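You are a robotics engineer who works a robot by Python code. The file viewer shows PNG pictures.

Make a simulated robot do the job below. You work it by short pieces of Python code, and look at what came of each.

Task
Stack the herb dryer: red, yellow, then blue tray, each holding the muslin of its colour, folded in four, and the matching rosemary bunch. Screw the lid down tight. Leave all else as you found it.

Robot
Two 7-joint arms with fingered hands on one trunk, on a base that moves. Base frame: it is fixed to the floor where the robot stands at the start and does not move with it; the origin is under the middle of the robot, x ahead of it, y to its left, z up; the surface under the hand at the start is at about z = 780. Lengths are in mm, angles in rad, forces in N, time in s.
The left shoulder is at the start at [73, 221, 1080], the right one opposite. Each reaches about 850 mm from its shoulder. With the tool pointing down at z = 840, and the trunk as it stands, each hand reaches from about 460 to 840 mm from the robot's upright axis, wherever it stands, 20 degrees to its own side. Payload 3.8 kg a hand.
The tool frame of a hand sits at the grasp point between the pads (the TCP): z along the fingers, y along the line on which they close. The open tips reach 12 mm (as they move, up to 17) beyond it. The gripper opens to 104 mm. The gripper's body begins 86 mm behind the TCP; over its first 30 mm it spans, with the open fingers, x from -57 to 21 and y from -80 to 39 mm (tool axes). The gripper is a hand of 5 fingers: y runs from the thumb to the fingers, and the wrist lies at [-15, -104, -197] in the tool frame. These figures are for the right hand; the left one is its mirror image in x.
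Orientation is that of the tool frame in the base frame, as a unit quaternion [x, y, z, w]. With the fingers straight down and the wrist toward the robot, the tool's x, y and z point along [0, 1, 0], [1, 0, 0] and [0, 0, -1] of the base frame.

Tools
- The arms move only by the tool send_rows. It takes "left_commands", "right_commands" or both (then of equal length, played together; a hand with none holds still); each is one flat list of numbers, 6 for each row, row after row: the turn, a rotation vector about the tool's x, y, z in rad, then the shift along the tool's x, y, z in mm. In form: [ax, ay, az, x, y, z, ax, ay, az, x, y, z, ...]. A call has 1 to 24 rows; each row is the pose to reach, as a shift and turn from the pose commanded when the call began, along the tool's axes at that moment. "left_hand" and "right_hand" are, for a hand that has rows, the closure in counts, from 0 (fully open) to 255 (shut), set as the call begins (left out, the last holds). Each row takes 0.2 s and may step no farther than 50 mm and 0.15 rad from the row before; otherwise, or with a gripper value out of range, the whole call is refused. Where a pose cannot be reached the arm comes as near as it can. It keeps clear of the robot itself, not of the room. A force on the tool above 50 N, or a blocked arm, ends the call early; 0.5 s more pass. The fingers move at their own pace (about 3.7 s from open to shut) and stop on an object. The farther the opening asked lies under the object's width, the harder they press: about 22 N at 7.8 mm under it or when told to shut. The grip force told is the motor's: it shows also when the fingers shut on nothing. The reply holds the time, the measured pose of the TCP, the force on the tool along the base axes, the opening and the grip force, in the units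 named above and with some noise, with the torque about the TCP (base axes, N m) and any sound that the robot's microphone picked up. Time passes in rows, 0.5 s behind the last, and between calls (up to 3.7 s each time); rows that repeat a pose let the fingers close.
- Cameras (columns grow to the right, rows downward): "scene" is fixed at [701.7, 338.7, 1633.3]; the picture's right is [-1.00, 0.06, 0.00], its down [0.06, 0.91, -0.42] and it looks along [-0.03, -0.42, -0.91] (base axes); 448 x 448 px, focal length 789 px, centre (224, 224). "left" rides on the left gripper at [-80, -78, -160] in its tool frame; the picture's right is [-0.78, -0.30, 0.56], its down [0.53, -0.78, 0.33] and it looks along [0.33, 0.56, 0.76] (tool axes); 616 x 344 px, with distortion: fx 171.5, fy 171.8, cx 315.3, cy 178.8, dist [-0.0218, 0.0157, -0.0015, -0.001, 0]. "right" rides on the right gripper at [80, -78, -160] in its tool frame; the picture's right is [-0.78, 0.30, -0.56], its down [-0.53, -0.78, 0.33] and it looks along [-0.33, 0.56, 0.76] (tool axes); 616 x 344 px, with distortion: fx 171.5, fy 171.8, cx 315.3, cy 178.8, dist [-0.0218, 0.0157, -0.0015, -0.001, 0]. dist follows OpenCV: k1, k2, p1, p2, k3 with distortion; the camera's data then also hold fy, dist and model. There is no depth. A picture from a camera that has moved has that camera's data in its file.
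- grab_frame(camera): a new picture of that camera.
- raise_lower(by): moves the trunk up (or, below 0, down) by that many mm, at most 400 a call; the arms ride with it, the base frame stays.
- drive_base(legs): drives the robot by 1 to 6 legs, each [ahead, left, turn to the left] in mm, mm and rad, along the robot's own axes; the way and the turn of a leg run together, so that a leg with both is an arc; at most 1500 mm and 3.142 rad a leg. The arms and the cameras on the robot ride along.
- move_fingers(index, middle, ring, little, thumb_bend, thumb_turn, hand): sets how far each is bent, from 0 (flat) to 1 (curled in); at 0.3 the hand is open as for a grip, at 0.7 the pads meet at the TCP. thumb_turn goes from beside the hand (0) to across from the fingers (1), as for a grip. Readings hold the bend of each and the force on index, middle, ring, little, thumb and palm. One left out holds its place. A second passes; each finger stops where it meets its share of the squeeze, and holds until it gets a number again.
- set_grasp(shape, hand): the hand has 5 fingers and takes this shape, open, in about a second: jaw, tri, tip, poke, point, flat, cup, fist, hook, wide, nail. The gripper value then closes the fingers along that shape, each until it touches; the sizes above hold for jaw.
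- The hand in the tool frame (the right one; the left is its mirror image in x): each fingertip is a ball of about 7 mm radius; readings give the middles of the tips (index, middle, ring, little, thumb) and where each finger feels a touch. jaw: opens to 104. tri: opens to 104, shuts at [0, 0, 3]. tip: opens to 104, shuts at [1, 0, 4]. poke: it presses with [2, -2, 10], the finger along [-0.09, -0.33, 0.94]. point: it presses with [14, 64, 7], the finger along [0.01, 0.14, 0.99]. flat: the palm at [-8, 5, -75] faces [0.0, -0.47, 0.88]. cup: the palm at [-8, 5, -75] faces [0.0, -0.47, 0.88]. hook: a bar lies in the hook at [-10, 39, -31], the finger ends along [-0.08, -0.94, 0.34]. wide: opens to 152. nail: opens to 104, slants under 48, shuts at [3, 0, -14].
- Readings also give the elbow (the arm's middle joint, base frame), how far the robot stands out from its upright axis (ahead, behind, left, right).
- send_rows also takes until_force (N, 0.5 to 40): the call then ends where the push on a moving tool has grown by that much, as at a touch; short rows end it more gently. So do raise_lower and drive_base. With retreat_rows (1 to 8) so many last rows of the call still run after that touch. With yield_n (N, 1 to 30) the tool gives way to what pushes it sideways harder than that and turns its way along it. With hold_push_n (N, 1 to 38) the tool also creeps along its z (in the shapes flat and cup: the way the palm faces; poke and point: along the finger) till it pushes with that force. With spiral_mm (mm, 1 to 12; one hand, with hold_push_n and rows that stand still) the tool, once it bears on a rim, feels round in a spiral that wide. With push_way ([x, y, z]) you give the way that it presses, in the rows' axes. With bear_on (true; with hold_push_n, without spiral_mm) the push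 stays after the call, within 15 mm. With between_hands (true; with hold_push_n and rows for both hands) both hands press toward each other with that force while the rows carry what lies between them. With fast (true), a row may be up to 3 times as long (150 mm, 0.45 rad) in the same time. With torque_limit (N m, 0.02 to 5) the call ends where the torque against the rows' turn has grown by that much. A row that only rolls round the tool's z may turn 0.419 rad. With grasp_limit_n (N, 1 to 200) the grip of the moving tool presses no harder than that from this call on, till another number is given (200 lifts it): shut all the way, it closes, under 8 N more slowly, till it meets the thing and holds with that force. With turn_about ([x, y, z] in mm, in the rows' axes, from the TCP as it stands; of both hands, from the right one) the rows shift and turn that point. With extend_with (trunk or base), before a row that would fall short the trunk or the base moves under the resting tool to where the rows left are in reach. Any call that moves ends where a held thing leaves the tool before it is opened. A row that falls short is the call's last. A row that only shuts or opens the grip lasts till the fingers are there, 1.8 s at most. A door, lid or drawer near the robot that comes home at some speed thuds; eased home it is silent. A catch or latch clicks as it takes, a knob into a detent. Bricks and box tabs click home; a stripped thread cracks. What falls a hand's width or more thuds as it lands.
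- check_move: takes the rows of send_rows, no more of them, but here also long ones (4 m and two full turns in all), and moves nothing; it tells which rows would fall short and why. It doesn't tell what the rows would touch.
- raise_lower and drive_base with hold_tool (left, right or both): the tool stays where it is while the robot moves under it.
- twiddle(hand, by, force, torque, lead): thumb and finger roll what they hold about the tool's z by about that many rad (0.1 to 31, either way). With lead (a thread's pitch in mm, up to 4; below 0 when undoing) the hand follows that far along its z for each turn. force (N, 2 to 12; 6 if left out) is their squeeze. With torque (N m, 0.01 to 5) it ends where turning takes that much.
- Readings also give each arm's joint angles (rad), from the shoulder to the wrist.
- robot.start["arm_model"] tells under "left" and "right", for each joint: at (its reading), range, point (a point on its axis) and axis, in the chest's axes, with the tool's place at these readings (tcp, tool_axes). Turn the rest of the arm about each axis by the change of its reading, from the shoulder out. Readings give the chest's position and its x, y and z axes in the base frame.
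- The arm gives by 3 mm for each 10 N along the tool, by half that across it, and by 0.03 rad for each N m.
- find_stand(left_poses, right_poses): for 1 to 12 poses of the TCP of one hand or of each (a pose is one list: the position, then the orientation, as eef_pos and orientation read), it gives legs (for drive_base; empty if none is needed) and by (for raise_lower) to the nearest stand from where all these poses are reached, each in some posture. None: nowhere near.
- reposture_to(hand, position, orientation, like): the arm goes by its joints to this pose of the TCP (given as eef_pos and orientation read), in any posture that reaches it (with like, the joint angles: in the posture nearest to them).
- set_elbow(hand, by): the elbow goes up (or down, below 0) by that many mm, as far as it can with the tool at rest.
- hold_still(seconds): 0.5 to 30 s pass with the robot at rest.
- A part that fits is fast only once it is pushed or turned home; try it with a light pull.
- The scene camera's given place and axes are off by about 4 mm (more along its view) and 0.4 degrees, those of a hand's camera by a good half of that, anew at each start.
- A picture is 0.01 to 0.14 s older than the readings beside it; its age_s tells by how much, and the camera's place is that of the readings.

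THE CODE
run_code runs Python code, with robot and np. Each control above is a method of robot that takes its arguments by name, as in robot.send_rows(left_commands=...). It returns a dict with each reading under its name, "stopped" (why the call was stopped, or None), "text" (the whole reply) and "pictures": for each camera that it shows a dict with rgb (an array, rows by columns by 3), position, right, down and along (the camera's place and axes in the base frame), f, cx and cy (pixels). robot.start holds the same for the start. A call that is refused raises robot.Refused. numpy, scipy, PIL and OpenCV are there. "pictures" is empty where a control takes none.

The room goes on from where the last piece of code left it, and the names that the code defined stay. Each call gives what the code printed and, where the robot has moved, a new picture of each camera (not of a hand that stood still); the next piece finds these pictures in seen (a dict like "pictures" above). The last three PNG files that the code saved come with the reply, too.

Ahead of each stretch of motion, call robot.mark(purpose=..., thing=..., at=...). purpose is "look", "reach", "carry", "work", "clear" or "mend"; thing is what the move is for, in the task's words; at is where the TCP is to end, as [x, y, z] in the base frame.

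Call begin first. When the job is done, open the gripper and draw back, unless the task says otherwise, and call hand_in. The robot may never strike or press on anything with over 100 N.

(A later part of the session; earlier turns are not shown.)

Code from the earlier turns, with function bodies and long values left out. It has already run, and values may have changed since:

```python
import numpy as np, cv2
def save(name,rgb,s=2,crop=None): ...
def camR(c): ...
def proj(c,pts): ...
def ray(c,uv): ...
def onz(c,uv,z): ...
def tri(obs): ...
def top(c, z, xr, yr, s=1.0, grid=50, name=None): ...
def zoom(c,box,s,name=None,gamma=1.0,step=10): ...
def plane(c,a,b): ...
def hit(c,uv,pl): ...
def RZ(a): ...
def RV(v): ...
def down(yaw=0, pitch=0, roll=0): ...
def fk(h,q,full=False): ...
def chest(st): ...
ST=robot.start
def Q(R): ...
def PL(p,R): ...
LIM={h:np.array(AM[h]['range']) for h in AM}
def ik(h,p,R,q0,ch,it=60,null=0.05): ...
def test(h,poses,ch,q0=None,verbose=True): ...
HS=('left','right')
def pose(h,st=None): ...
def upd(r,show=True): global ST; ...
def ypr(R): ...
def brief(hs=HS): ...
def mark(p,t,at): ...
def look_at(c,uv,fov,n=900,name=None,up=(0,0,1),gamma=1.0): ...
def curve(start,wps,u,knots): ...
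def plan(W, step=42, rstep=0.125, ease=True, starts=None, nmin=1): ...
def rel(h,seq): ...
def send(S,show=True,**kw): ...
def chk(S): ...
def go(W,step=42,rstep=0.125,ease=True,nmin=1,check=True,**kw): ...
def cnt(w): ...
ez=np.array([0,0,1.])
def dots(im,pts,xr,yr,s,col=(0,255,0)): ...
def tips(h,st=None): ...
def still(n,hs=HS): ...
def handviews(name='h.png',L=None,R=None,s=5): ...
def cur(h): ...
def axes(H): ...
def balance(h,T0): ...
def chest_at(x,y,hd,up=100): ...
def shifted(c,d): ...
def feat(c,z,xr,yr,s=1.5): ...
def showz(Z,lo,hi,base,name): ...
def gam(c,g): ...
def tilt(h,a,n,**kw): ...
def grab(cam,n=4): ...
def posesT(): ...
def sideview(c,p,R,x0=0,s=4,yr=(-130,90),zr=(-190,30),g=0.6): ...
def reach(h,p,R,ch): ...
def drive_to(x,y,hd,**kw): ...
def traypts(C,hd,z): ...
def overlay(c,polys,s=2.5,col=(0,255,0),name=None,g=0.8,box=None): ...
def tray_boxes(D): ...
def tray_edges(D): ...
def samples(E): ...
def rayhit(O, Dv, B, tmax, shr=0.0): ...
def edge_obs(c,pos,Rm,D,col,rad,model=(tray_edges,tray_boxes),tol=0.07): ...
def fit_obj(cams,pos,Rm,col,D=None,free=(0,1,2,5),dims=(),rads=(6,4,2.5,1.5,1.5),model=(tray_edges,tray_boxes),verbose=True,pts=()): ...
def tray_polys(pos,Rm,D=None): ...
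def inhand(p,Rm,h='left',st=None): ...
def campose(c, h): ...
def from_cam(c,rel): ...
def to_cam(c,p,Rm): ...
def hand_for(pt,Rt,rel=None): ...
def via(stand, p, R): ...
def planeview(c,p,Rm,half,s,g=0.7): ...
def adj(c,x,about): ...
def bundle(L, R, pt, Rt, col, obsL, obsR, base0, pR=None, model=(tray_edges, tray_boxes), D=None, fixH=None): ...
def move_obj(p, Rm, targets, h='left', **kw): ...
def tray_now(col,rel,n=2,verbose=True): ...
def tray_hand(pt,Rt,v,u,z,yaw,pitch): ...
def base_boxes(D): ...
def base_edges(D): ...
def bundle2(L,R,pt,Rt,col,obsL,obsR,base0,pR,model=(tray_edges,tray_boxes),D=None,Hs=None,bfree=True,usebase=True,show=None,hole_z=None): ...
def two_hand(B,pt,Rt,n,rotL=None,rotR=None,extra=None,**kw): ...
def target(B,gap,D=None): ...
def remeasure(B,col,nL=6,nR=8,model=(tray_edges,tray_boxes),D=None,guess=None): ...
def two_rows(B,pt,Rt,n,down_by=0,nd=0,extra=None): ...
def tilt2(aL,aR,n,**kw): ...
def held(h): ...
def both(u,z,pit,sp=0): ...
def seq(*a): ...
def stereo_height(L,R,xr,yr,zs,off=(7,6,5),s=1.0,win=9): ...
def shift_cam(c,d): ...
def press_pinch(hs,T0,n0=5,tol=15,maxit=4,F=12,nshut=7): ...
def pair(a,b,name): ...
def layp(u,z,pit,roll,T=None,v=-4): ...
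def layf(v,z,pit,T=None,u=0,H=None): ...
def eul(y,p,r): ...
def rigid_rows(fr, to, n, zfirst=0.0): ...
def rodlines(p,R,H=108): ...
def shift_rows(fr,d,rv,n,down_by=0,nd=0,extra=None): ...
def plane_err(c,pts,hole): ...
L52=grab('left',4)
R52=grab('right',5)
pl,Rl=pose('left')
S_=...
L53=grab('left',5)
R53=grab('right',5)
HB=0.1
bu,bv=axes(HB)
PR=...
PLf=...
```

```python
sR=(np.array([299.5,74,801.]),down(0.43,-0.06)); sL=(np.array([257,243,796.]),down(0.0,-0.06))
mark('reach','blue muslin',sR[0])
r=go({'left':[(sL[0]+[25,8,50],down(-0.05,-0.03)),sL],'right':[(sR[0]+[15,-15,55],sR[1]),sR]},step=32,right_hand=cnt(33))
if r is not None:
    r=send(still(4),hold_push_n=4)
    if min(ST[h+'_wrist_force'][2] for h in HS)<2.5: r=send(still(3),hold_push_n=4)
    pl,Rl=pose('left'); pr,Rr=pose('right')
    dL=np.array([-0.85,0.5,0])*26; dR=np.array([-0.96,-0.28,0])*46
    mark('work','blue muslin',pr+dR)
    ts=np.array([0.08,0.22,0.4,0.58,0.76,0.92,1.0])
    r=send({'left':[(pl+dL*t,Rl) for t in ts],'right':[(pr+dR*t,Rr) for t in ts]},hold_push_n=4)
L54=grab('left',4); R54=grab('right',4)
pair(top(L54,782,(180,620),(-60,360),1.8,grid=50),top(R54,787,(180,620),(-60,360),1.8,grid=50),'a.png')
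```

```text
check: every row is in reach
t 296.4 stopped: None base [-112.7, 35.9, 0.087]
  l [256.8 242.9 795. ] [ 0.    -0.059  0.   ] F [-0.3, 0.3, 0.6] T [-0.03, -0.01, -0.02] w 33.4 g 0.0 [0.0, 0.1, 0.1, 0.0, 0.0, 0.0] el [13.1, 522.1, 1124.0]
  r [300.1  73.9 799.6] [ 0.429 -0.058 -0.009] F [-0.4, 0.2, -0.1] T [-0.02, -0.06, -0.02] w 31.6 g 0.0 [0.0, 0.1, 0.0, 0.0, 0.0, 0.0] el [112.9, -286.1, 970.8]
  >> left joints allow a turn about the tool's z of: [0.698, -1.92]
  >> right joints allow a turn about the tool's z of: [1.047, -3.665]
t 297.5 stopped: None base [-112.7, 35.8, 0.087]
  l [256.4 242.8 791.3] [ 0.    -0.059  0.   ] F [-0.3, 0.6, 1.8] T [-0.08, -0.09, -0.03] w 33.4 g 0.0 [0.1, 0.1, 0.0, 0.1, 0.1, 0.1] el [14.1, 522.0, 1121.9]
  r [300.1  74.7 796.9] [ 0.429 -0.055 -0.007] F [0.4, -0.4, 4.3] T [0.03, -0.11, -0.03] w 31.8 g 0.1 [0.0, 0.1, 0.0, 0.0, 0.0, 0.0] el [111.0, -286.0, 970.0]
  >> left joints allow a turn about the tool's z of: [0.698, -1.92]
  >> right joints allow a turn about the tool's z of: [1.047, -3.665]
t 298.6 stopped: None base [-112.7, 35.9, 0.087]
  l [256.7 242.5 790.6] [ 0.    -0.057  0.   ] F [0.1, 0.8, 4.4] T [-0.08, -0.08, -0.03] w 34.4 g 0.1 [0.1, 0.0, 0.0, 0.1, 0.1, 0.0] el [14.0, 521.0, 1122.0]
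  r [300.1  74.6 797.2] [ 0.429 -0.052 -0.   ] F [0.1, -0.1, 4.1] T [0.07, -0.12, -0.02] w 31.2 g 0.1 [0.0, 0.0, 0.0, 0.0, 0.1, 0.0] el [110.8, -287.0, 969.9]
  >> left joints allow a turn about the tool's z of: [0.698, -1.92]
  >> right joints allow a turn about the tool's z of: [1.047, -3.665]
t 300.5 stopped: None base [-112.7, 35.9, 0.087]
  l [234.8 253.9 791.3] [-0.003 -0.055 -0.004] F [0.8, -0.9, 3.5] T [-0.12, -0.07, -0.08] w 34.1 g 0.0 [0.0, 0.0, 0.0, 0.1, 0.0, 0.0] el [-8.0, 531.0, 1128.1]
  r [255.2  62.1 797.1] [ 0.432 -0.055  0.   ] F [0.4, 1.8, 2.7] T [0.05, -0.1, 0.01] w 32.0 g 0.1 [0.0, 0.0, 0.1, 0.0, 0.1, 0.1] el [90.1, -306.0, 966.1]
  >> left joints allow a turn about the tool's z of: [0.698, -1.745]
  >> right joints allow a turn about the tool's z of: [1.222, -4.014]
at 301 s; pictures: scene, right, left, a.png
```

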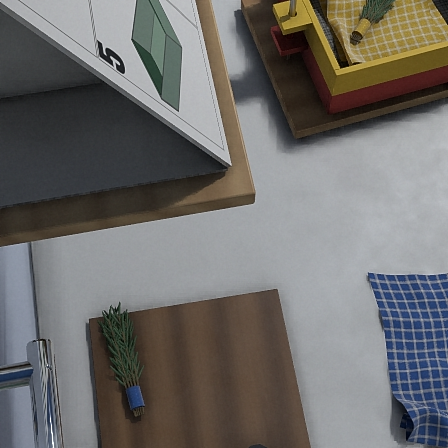

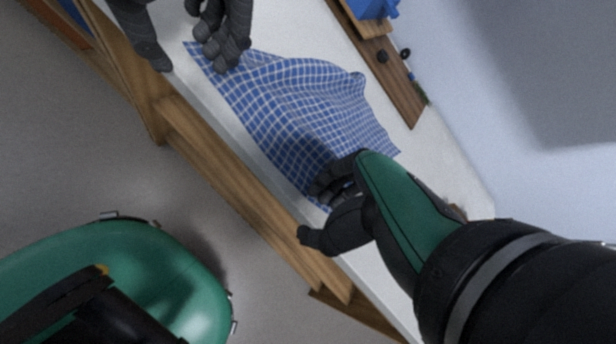

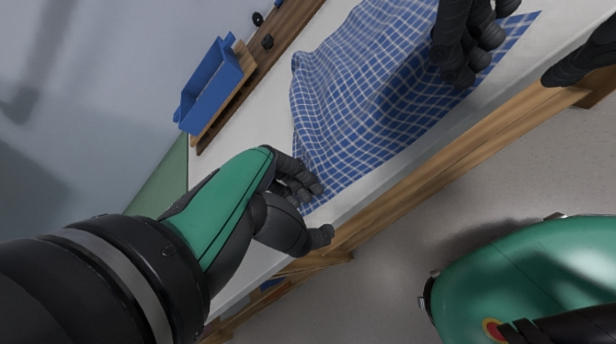

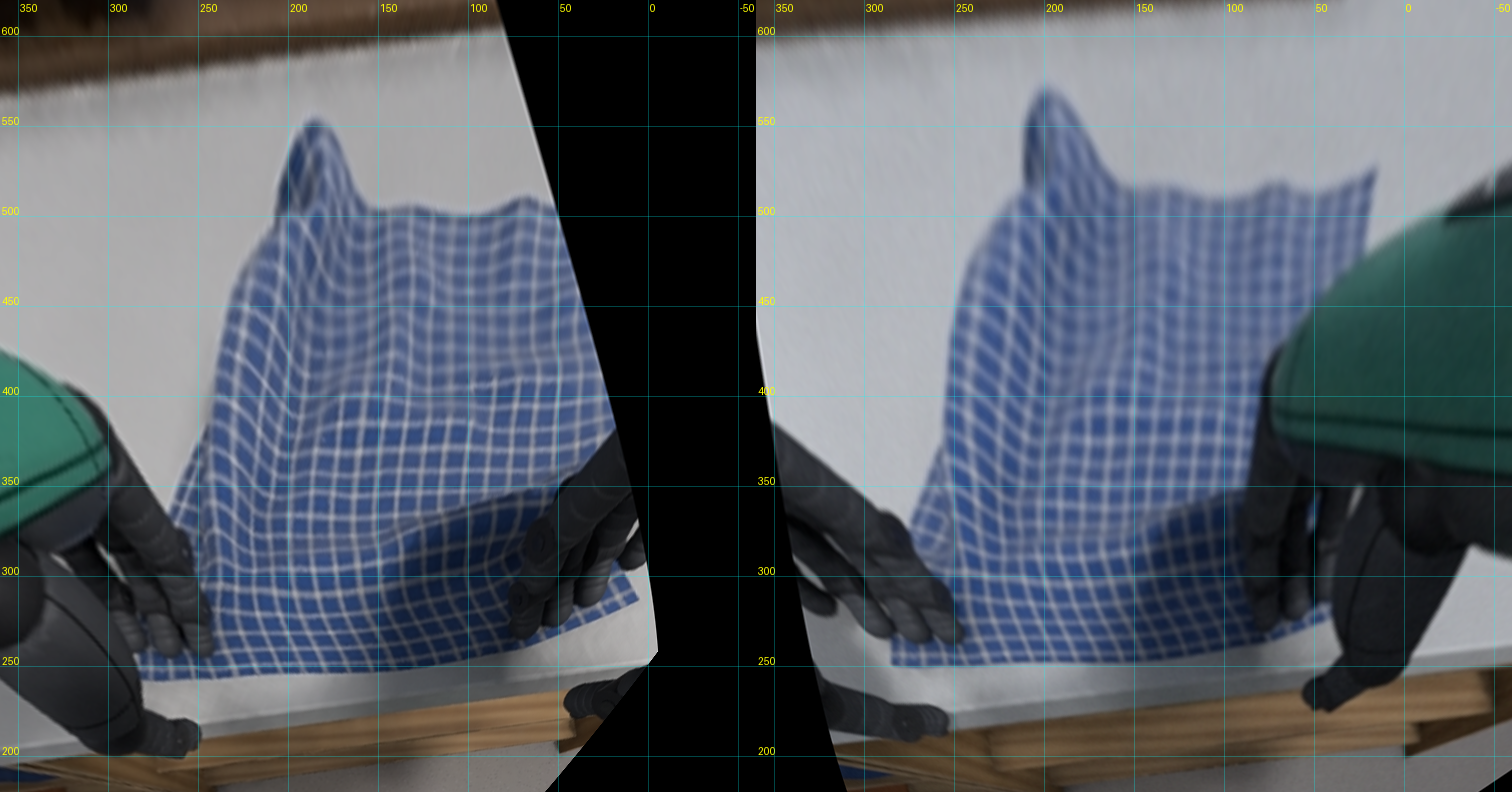

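```python
pl,Rl=pose('left'); pr,Rr=pose('right')
gL=(np.array([281,253,795.5]),down(-0.47,0.003)); gR=(np.array([321,53,800.5]),down(0.75,0.003))
mark('reach','blue muslin',gL[0])
r=go({'left':[(pl+[4,0,16],Rl),(gL[0]+[-12,0,16],gL[1]),gL],'right':[(pr+[4,0,18],Rr),(gR[0]+[-15,2,18],gR[1]),gR]},step=16)
T0={h:np.array(ST[h+'_torque']) for h in HS}
L55=grab('left',2); R55=grab('right',2)
okp=press_pinch(HS,T0,n0=6,nshut=8); print(ST['left_fingertips'],ST['right_fingertips'])
if okp:
    pl,Rl=pose('left'); pr,Rr=pose('right'); BL0,BR0=pl.copy(),pr.copy()
    mark('work','blue muslin',pl+ez*45)
    r=send({'left':[(pl+ez*d,Rl) for d in (5,14,28,48)],'right':[(pr+ez*d,Rr) for d in (5,14,28,48)]})
    print([held(h) for h in HS],ST['left_fingertips'],ST['right_fingertips'])
L56=grab('left',3); R56=grab('right',3)
pair(zoom(L55,(260,120,420,280),4.5),zoom(R55,(210,120,370,280),4.5),'a.png')
```

```text
check: every row is in reach
t 302.6 stopped: None base [-112.7, 35.9, 0.087]
  l [280.5 254.3 794.4] [-0.465 -0.001  0.006] F [-0.6, 0.1, 1.1] T [0.02, -0.02, 0.01] w 34.1 g 0.0 [0.1, 0.0, 0.0, 0.0, 0.1, 0.0] el [-3.9, 532.2, 1139.1]
  r [321.5  51.6 798.8] [ 0.744 -0.    -0.004] F [-0.3, -0.1, 0.1] T [0.01, -0.06, -0.02] w 31.6 g 0.1 [0.0, 0.0, 0.0, 0.0, 0.0, 0.0] el [110.9, -326.0, 993.0]
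  >> left joints allow a turn about the tool's z of: [0.175, -2.443]
  >> right joints allow a turn about the tool's z of: [1.745, -3.491]
bal {'left': -27.0, 'right': -16.5} Fz {'left': 12.6, 'right': 11.5} pitch {'left': -0.006, 'right': 0.004} z {'left': np.float64(790.1), 'right': np.float64(795.5)}
bal {'left': -1.7, 'right': 6.0} Fz {'left': 10.0, 'right': 12.0} pitch {'left': -0.009, 'right': 0.003} z {'left': np.float64(789.9), 'right': np.float64(795.7)}
t 307.4 stopped: None base [-112.7, 35.8, 0.087]
  l [280.7 253.1 790.2] [-0.468 -0.01   0.006] F [-0.3, -1.6, 9.5] T [-0.07, -0.01, 0.02] w 0.0 g 21.5 [0.1, 0.0, 0.1, 0.0, 1.9, 0.0] el [-0.1, 530.0, 1136.1]
  r [321.3  52.9 795.8] [ 0.746 -0.001 -0.007] F [-1.4, 0.0, 10.4] T [-0.12, -0.08, -0.05] w 0.0 g 22.1 [0.0, 0.0, 0.0, 0.1, 0.1, 0.1] el [110.9, -324.0, 991.9]
  >> left joints allow a turn about the tool's z of: [0.175, -2.443]
  >> right joints allow a turn about the tool's z of: [1.745, -3.316]
[[-3.5, 2.8, 2.9], [11.9, 0.3, 3.8], [28.5, -0.4, -0.4], [42.8, 2.2, -12.4], [1.4, -8.6, 3.7]] [[8.2, 4.3, 5.6], [-11.0, 5.4, 4.9], [-28.3, -0.2, -0.1], [-41.7, 2.0, -12.2], [-0.1, -8.2, 3.8]]
t 308.9 stopped: None base [-112.7, 35.9, 0.087]
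  l [280.4 254.5 832.6] [-0.468 -0.013  0.006] F [-0.2, 0.6, 0.3] T [-0.09, -0.01, -0.07] w 0.0 g 22.1 [0.1, 0.1, 0.0, 0.1, 0.0, 0.0] el [-13.9, 537.0, 1152.0]
  r [321.3  51.9 837.9] [ 0.746 -0.007 -0.005] F [-0.7, 0.2, 0.0] T [0.0, -0.09, -0.05] w 0.0 g 22.0 [0.1, 0.0, 0.0, 0.1, 0.0, 0.0] el [120.9, -327.0, 1002.1]
  >> left joints allow a turn about the tool's z of: [3.491, -2.269]
  >> right joints allow a turn about the tool's z of: [1.571, -3.491]
[np.True_, np.True_] [[-6.7, 2.3, 4.7], [13.6, -0.5, 3.7], [28.5, -0.4, -0.4], [42.8, 2.2, -12.4], [0.1, -5.8, 3.4]] [[8.7, 2.9, 4.3], [-11.0, 5.4, 4.9], [-28.3, -0.2, -0.1], [-41.7, 2.0, -12.2], [-0.1, -8.2, 3.8]]
at 310 s; pictures: scene, right, left, a.png
```

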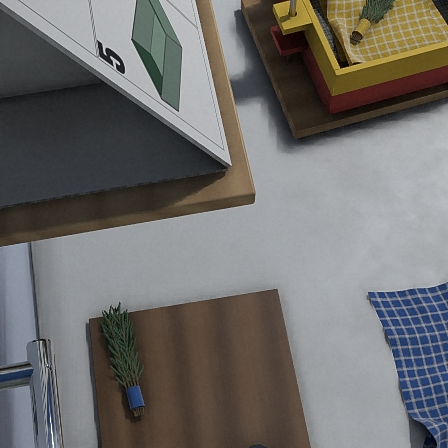

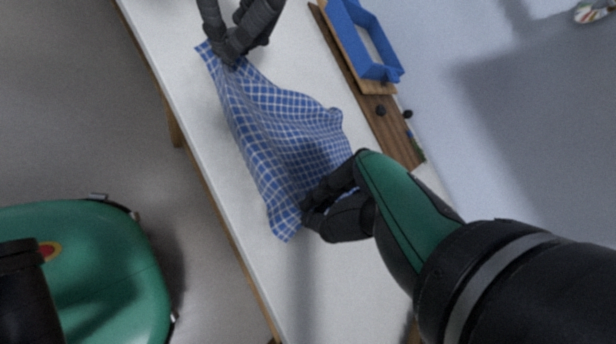

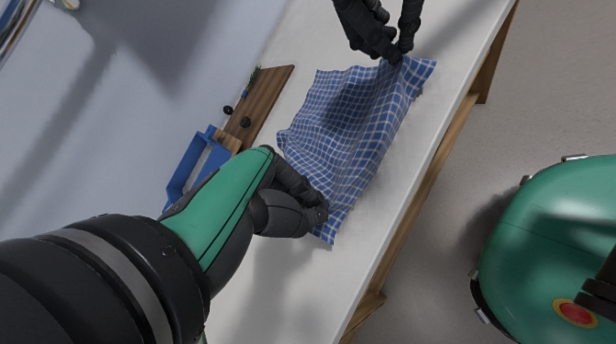

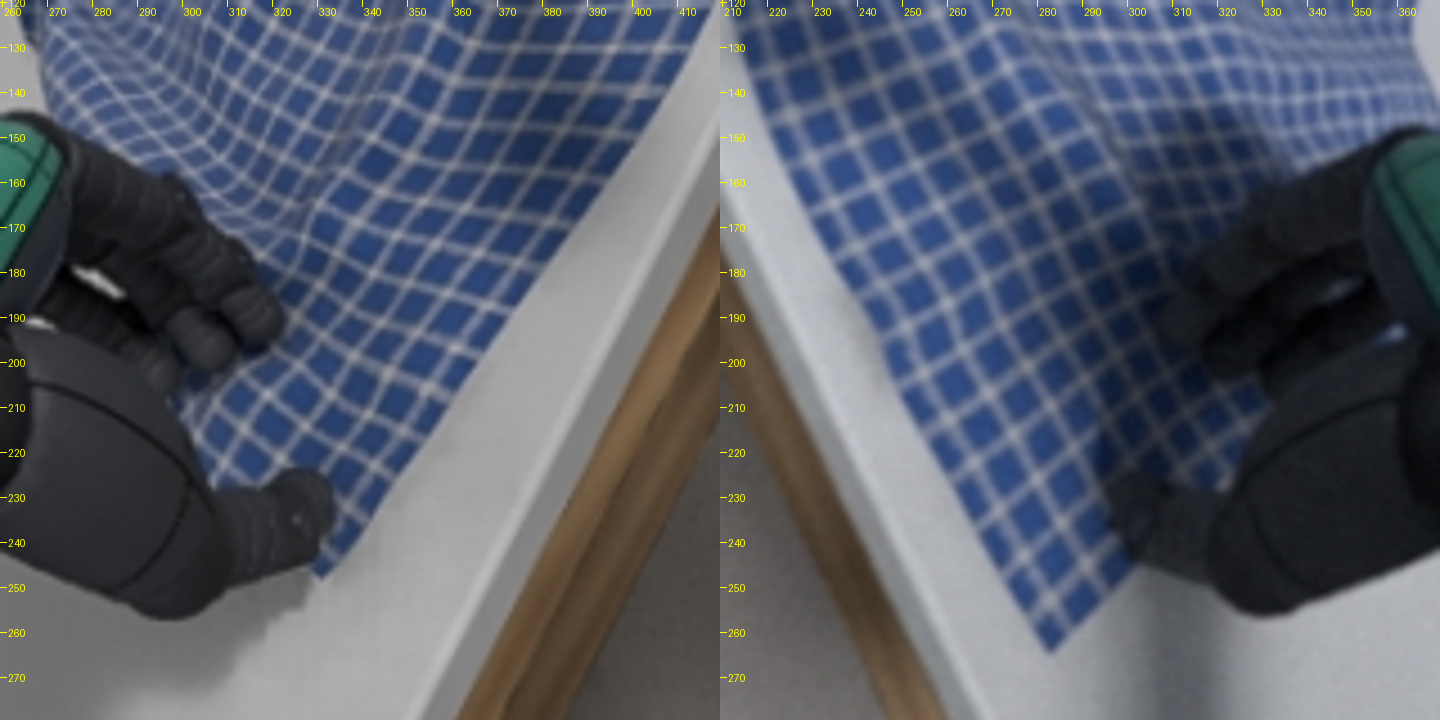

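```python
BC=np.array([318,152,0.])
def bb(u,z,pit,sp=108,du=0,dz=0):
    return {'left':(BC+bu*u+bv*sp+ez*(790+z),down(HB-0.47,pit)),'right':(BC+[7,5,0]+bu*(u+du)-bv*sp+ez*(795+z+dz),down(HB+0.47,pit))}
mark('work','blue muslin',bb(0,268,0.1)['left'][0])
r=go(seq(bb(-8,130,0.03,106,8,-8),bb(0,268,0.1,108,0,-17)),step=28)
print([held(h) for h in HS])
r=robot.hold_still(seconds=0.6); upd(r)
L57=grab('left',3); R57=grab('right',3)
pair(zoom(R57,(130,0,380,300),2.6),zoom(L57,(270,0,520,300),2.6),'a.png')
```

```text
check: every row is in reach
t 312.0 stopped: None base [-112.7, 35.9, 0.087]
  l [ 308.   259.4 1057.9] [-0.366  0.101 -0.004] F [-0.1, -0.7, 0.3] T [-0.05, 0.0, -0.05] w 0.0 g 22.3 [0.0, 0.1, 0.1, 0.1, 0.0, 0.1] el [-37.1, 544.9, 1201.1]
  r [ 335.6   49.  1046.2] [0.568 0.098 0.001] F [-0.5, 1.7, 0.1] T [-0.03, -0.05, -0.05] w 0.0 g 21.9 [0.1, 0.0, 0.0, 0.0, 0.1, 0.1] el [178.9, -302.2, 1056.1]
  >> left joints allow a turn about the tool's z of: [3.491, -2.618]
  >> right joints allow a turn about the tool's z of: [2.618, -3.665]
[np.True_, np.True_]
t 312.8 stopped: None base [-112.7, 35.9, 0.087]
  l [ 308.2  259.4 1057.7] [-0.367  0.102 -0.004] F [-0.1, -0.6, 0.0] T [-0.04, -0.01, -0.04] w 0.0 g 22.0 [0.0, 0.0, 0.1, 0.1, 0.0, 0.0] el [-37.1, 544.9, 1201.1]
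  r [ 335.9   49.2 1045.8] [0.568 0.098 0.001] F [-0.7, 1.5, 0.1] T [-0.03, -0.07, -0.06] w 0.0 g 22.3 [0.0, 0.0, 0.0, 0.0, 0.0, 0.0] el [179.0, -300.9, 1056.0]
at 314 s; pictures: scene, right, left, a.png
```

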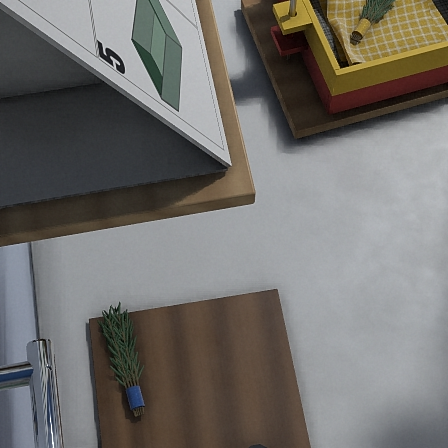

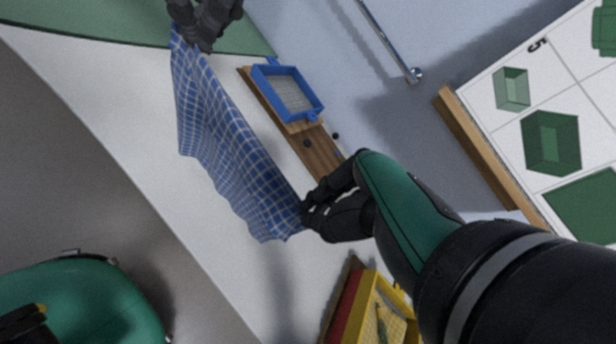

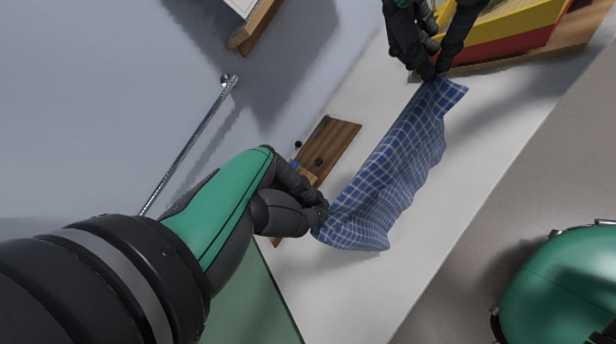

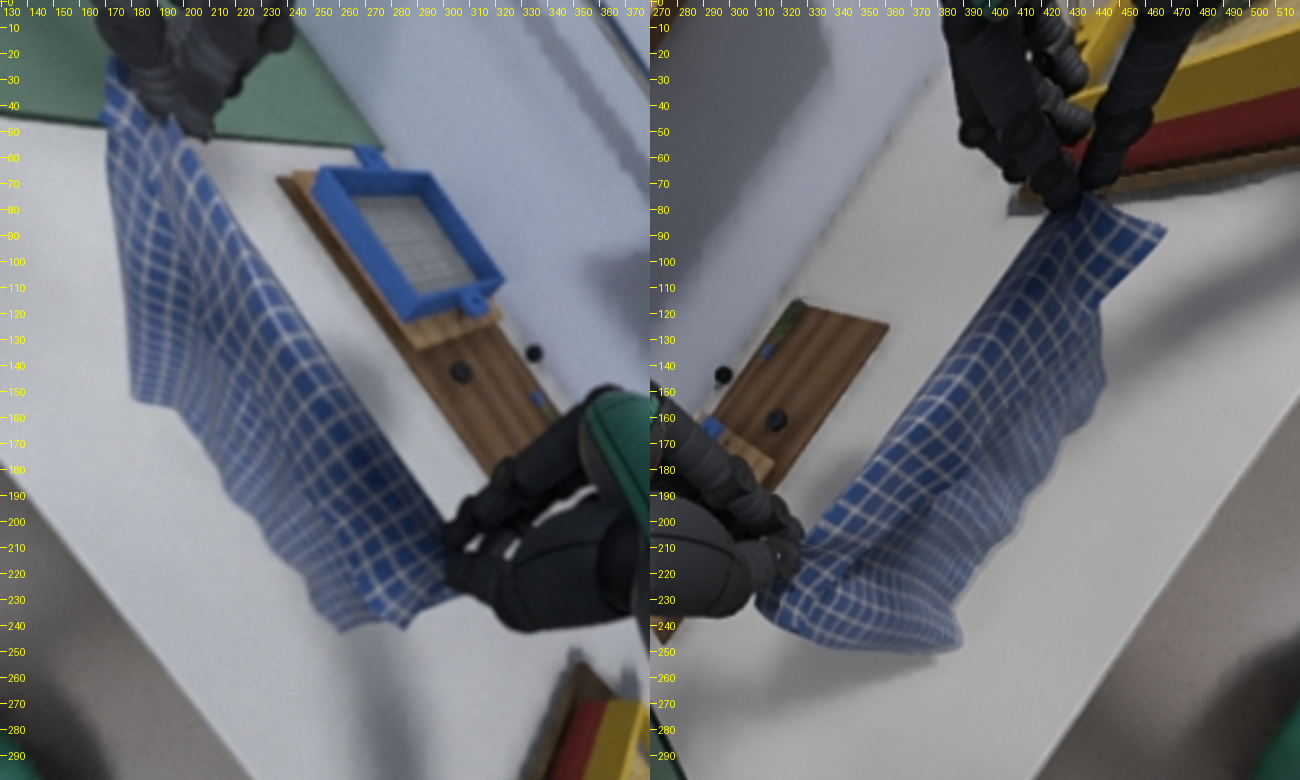

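```python
R57s=shift_cam(R57,-np.array([7,5,5.]))
print(tri([(L57,(388,247)),(R57s,(180,152))]),tri([(L57,(444,148)),(R57s,(262,243))]))
print('flap corners',tri([(L57,(468,88)),(R57s,(285,241))]))
sp=107
W=seq(bb(32,238,0.08,sp,0,-17),bb(85,192,0.06,sp,-4,-15),bb(145,140,0.04,sp,-8,-11),bb(195,92,0.03,sp,-12,-7),bb(215,72,0.03,sp,-14,-5))
mark('work','blue muslin',W['left'][-1][0])
r=go(W,step=24)
print([held(h) for h in HS])
L58=grab('left',4); R58=grab('right',4)
pair(top(L58,782,(220,620),(-40,360),1.9,grid=50),top(R58,787,(220,620),(-40,360),1.9,grid=50),'a.png')
```

```text
(array([290.6, 256.1, 837.4]), array([1.7, 1.7])) (array([339.5,  27. , 832.4]), array([1.1, 1.1]))
flap corners (array([302. ,  28.7, 998. ]), array([0.9, 0.9]))
check: every row is in reach
t 317.7 stopped: None base [-112.7, 35.9, 0.087]
  l [520.9 281.3 861.4] [-0.374  0.031  0.003] F [-0.3, 0.4, 0.8] T [-0.07, 0.02, -0.05] w 0.0 g 22.1 [0.0, 0.0, 0.0, 0.0, 0.0, 0.1] el [123.9, 447.0, 1136.9]
  r [536.2  71.6 862.2] [ 0.574  0.032 -0.001] F [-0.7, 0.3, 0.2] T [0.0, -0.09, -0.04] w 0.0 g 22.0 [0.0, 0.0, 0.0, 0.0, 0.0, 0.1] el [198.0, -210.9, 1040.0]
  >> left joints allow a turn about the tool's z of: [0.873, -1.92]
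  >> right joints allow a turn about the tool's z of: [1.396, -0.873]
[np.True_, np.True_]
at 319 s; pictures: scene, right, left, a.png
```

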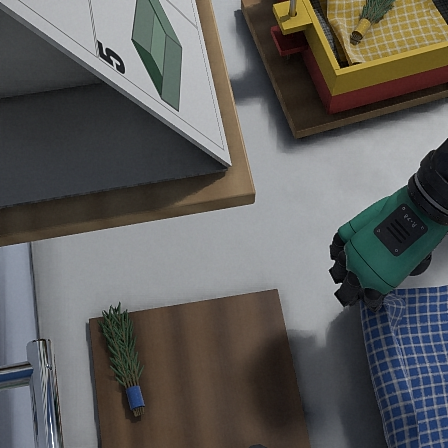

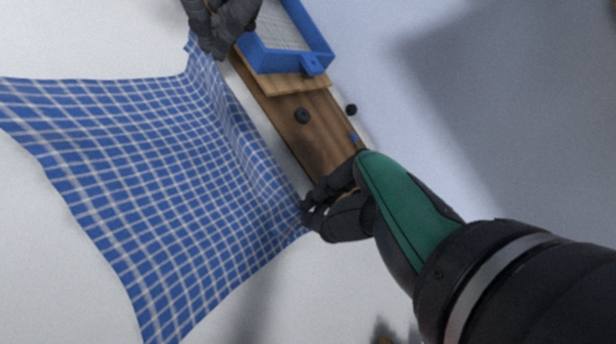

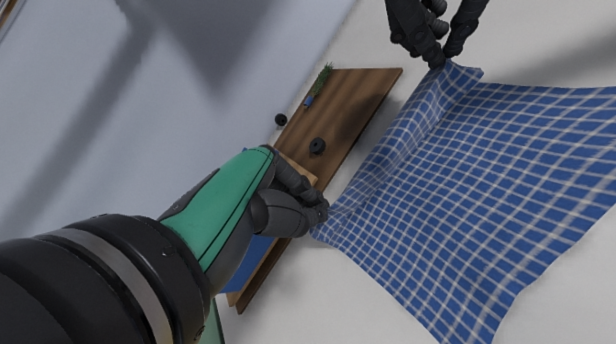

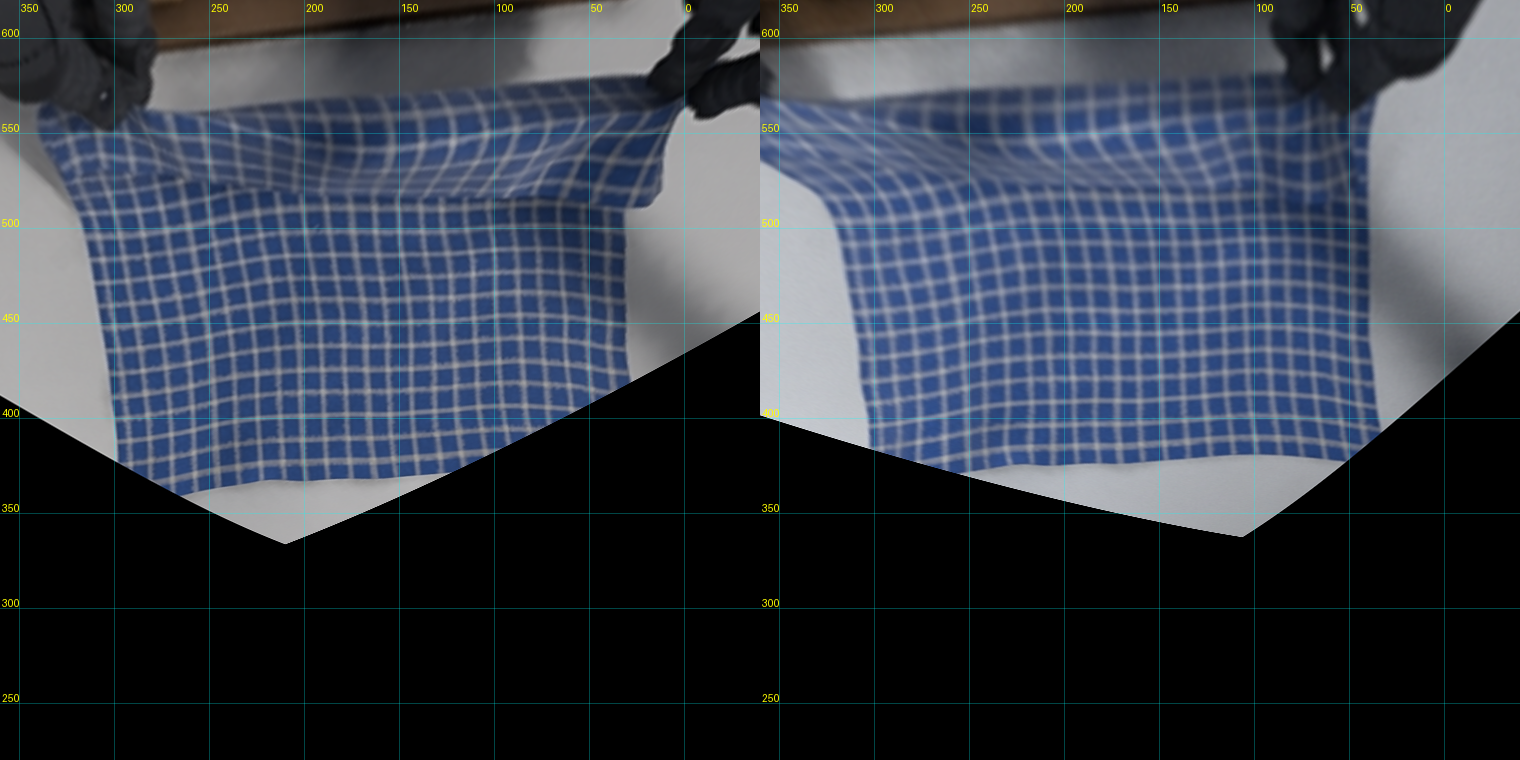

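```python
def bp(L,R,zl,zr,pit): return {'left':(np.array([L[0],L[1],790+zl]),down(HB-0.47,pit)),'right':(np.array([R[0],R[1],795+zr]),down(HB+0.47,pit))}
W=seq(bp((485,278),(503,68),76,74,-0.02),bp((430,273),(452,63),62,64,-0.08),bp((382,269),(405,59),36,42,-0.12))
mark('work','blue muslin',[392,270,800])
r=go(W,step=18)
print([held(h) for h in HS])
L59=grab('left',4); R59=grab('right',4)
pair(top(L59,782,(280,560),(-20,340),2.1,grid=50),top(R59,787,(280,560),(-20,340),2.1,grid=50),'a.png')
```

```text
check: every row is in reach
t 321.2 stopped: None base [-112.7, 35.8, 0.087]
  l [381.7 268.7 825.9] [-0.363 -0.121  0.004] F [-0.3, 0.0, 0.6] T [-0.13, -0.03, -0.03] w 0.0 g 22.6 [0.1, 0.0, 0.0, 0.0, 0.0, 0.0] el [65.1, 499.0, 1142.9]
  r [404.7  58.9 837.3] [ 0.572 -0.123 -0.001] F [-0.4, 1.2, 0.1] T [-0.02, -0.04, -0.02] w 0.0 g 21.8 [0.1, 0.1, 0.0, 0.0, 0.1, 0.0] el [160.9, -266.9, 1007.9]
  >> left joints allow a turn about the tool's z of: [2.269, -2.967]
  >> right joints allow a turn about the tool's z of: [1.396, -1.745]
[np.True_, np.True_]
at 323 s; pictures: scene, right, left, a.png
```

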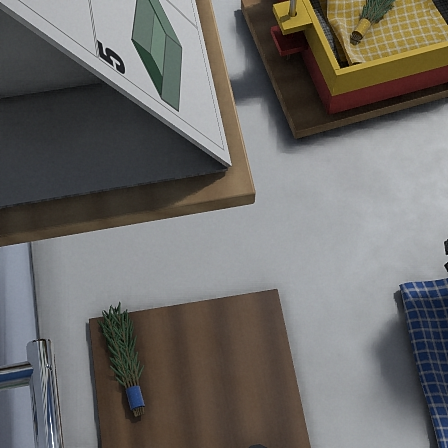

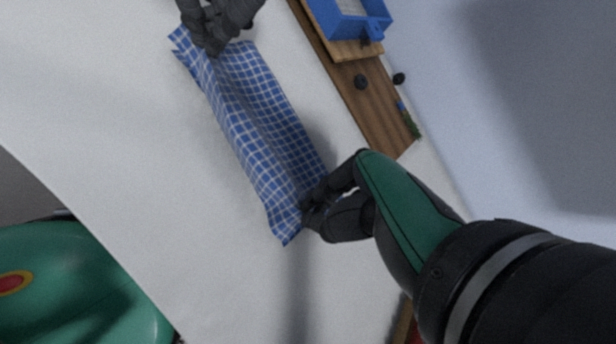

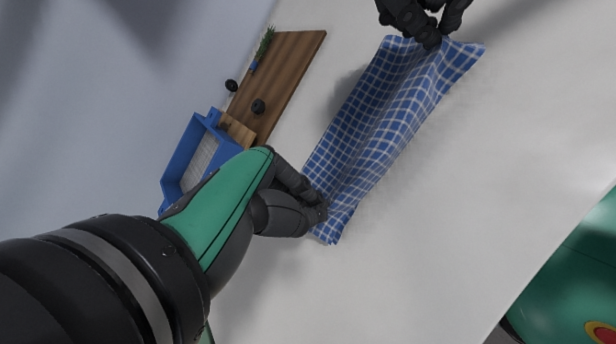

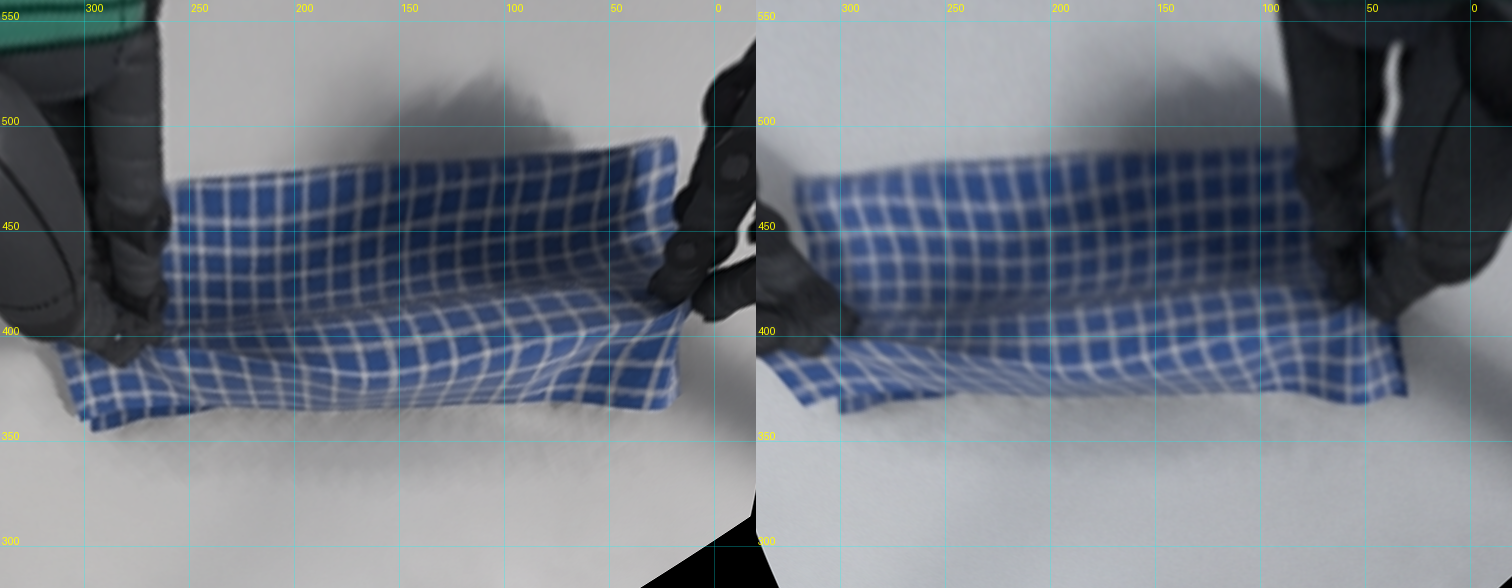

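```python
W=seq(bp((391,270),(418,60),25,29,-0.12),bp((396,270),(428,61),11,11,-0.1))
mark('work','blue muslin',W['left'][-1][0])
r=go(W,step=9)
L60=grab('left',4); R60=grab('right',4)
pair(top(L60,782,(280,560),(-20,340),2.1,grid=50),top(R60,787,(280,560),(-20,340),2.1,grid=50),'a.png')
```

```text
check: every row is in reach
t 324.5 stopped: None base [-112.7, 35.9, 0.087]
  l [395.8 269.7 802.4] [-0.373 -0.105 -0.006] F [-0.4, -0.5, 0.7] T [-0.07, -0.05, -0.01] w 0.0 g 22.1 [0.0, 0.0, 0.1, 0.0, 0.1, 0.0] el [73.1, 491.1, 1130.9]
  r [428.5  61.3 805.9] [ 0.564 -0.095  0.002] F [-0.7, 1.0, 0.2] T [0.02, -0.08, -0.04] w 0.0 g 22.0 [0.0, 0.0, 0.0, 0.0, 0.1, 0.0] el [160.1, -255.0, 1002.0]
  >> left joints allow a turn about the tool's z of: [1.745, -2.793]
  >> right joints allow a turn about the tool's z of: [1.92, -1.571]
at 325 s; pictures: scene, right, left, a.png
```

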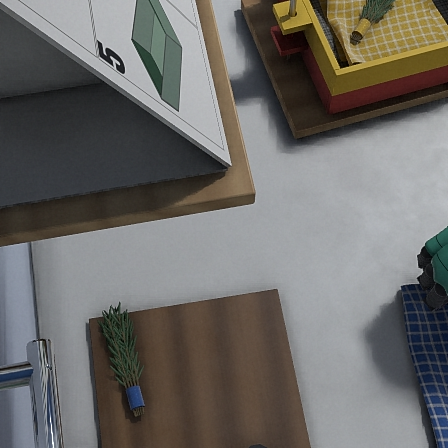

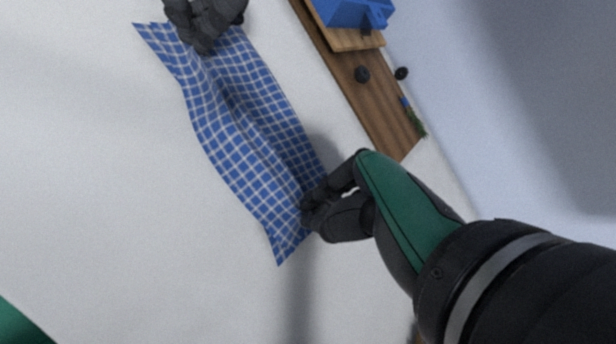

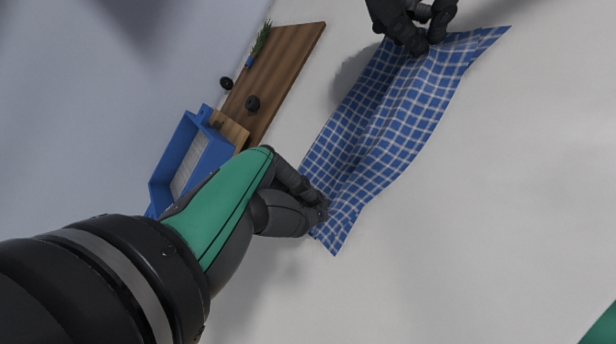

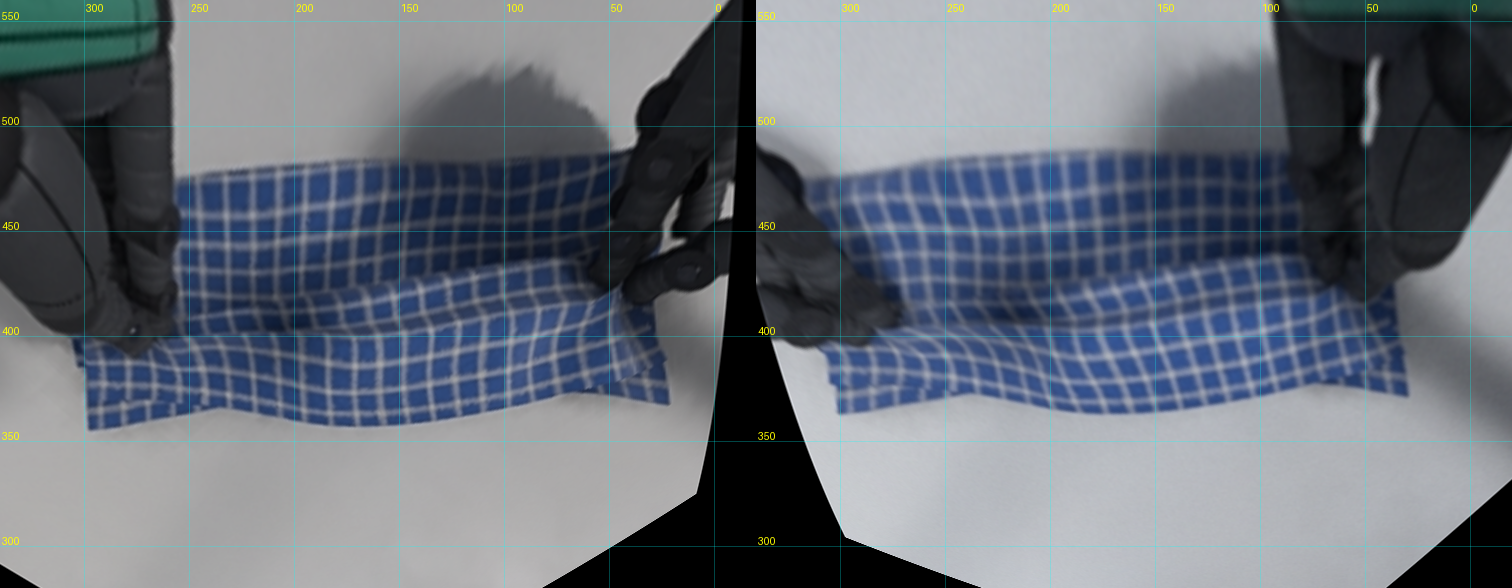

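```python
pl,Rl=pose('left'); pr,Rr=pose('right')
B2c=np.array([422,163,0.]); Rp=down(0.06-np.pi/2,0.0)
W={'left':[(pl+ez*30,Rl),(pl+ez*58+[8,-35,0],down(-0.85,0.0)),(B2c+ez*850,Rp)],
   'right':[(pr+ez*32,Rr),(pr+ez*85+[10,-70,0],down(0.45,0.05)),(np.array([470,-95,935.]),down(0.25,0.15))]}
S_=plan(W,step=36)
for h in S_: S_[h]=[(pose(h)[0]-ez*3,pose(h)[1])]*4+S_[h]
if chk(S_):
    mark('reach','blue muslin',B2c+ez*850)
    r=send(S_,left_hand=cnt(34),right_hand=cnt(32))
    L61=grab('left',5); R61=grab('right',5)
    pair(top(L61,783,(280,560),(-20,340),2.1,grid=50),top(R61,788,(280,560),(-20,340),2.1,grid=50),'a.png')
```

```text
check: every row is in reach
t 328.2 stopped: None base [-112.7, 35.9, 0.087]
  l [422.1 162.8 849.2] [-1.513  0.002  0.004] F [-0.3, 0.1, 0.9] T [0.04, -0.04, 0.01] w 33.0 g 0.1 [0.0, 0.0, 0.1, 0.0, 0.0, 0.0] el [142.9, 415.0, 1115.2]
  r [470.1 -95.6 935.1] [0.257 0.147 0.002] F [-0.3, 0.3, 0.1] T [-0.03, -0.03, -0.05] w 29.9 g 0.0 [0.1, 0.1, 0.1, 0.0, 0.0, 0.0] el [119.0, -370.9, 1043.8]
  >> left joints allow a turn about the tool's z of: [0.873, -3.84]
  >> right joints allow a turn about the tool's z of: [1.222, -3.316]
at 328 s; pictures: scene, right, left, a.png
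```

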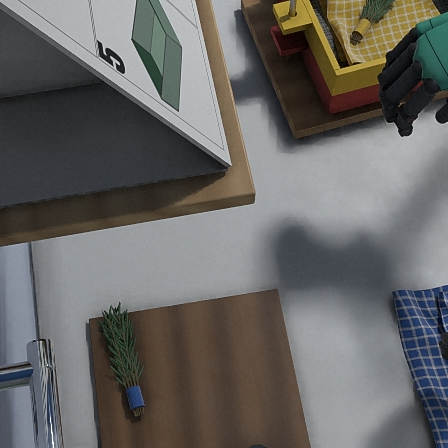

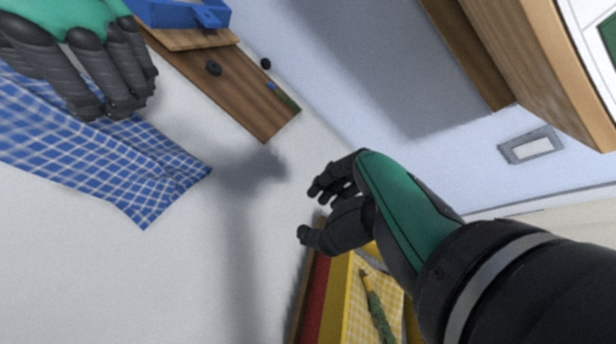

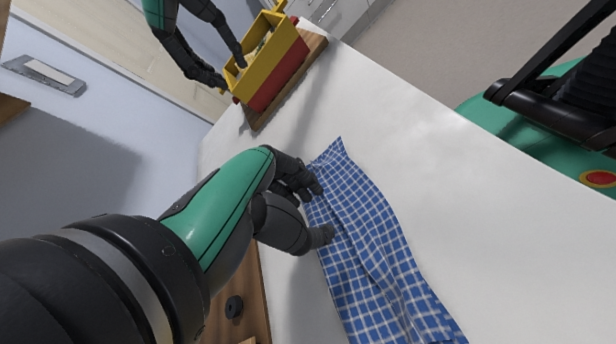

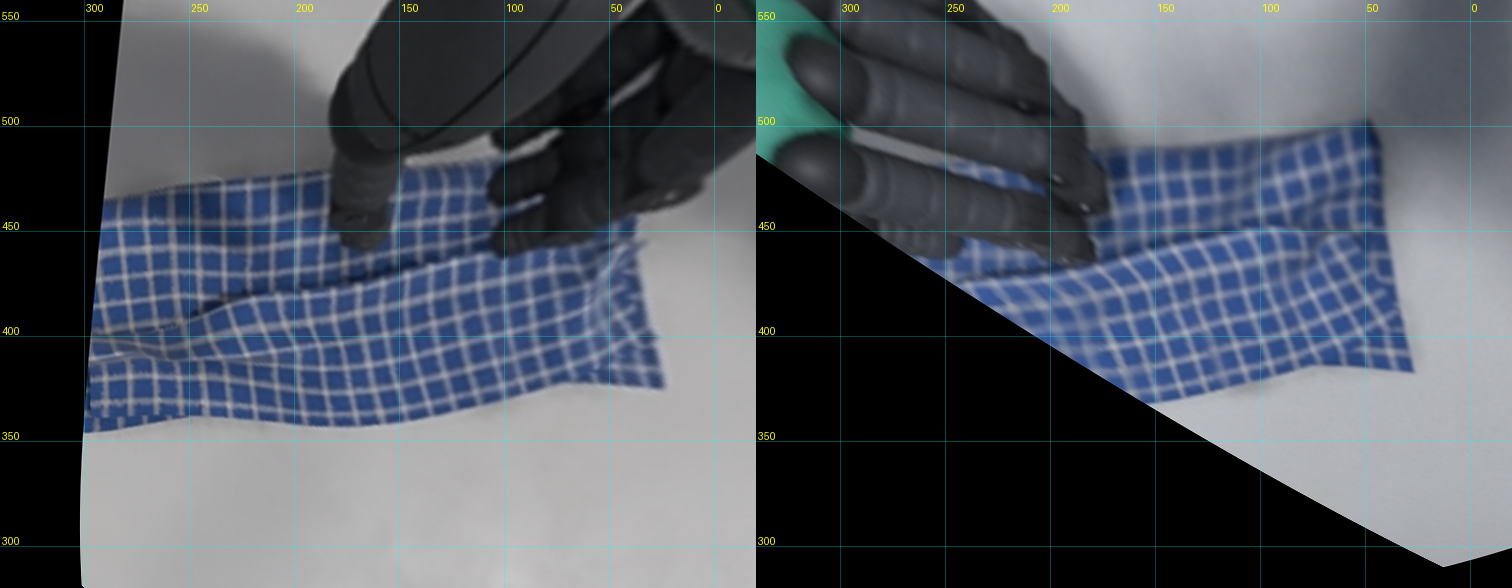

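```python
L61=grab('left',8); R61=grab('right',8); S61=grab('scene',6)
zoom(L61,(290,125,490,344),5,'a.png',gamma=0.85); zoom(R61,(0,50,230,240),5.5,'b.png',gamma=0.85); zoom(S61,(370,270,448,448),6,'c.png',gamma=0.85)
```

```text
at 328 s; pictures: a.png, b.png, c.png
```

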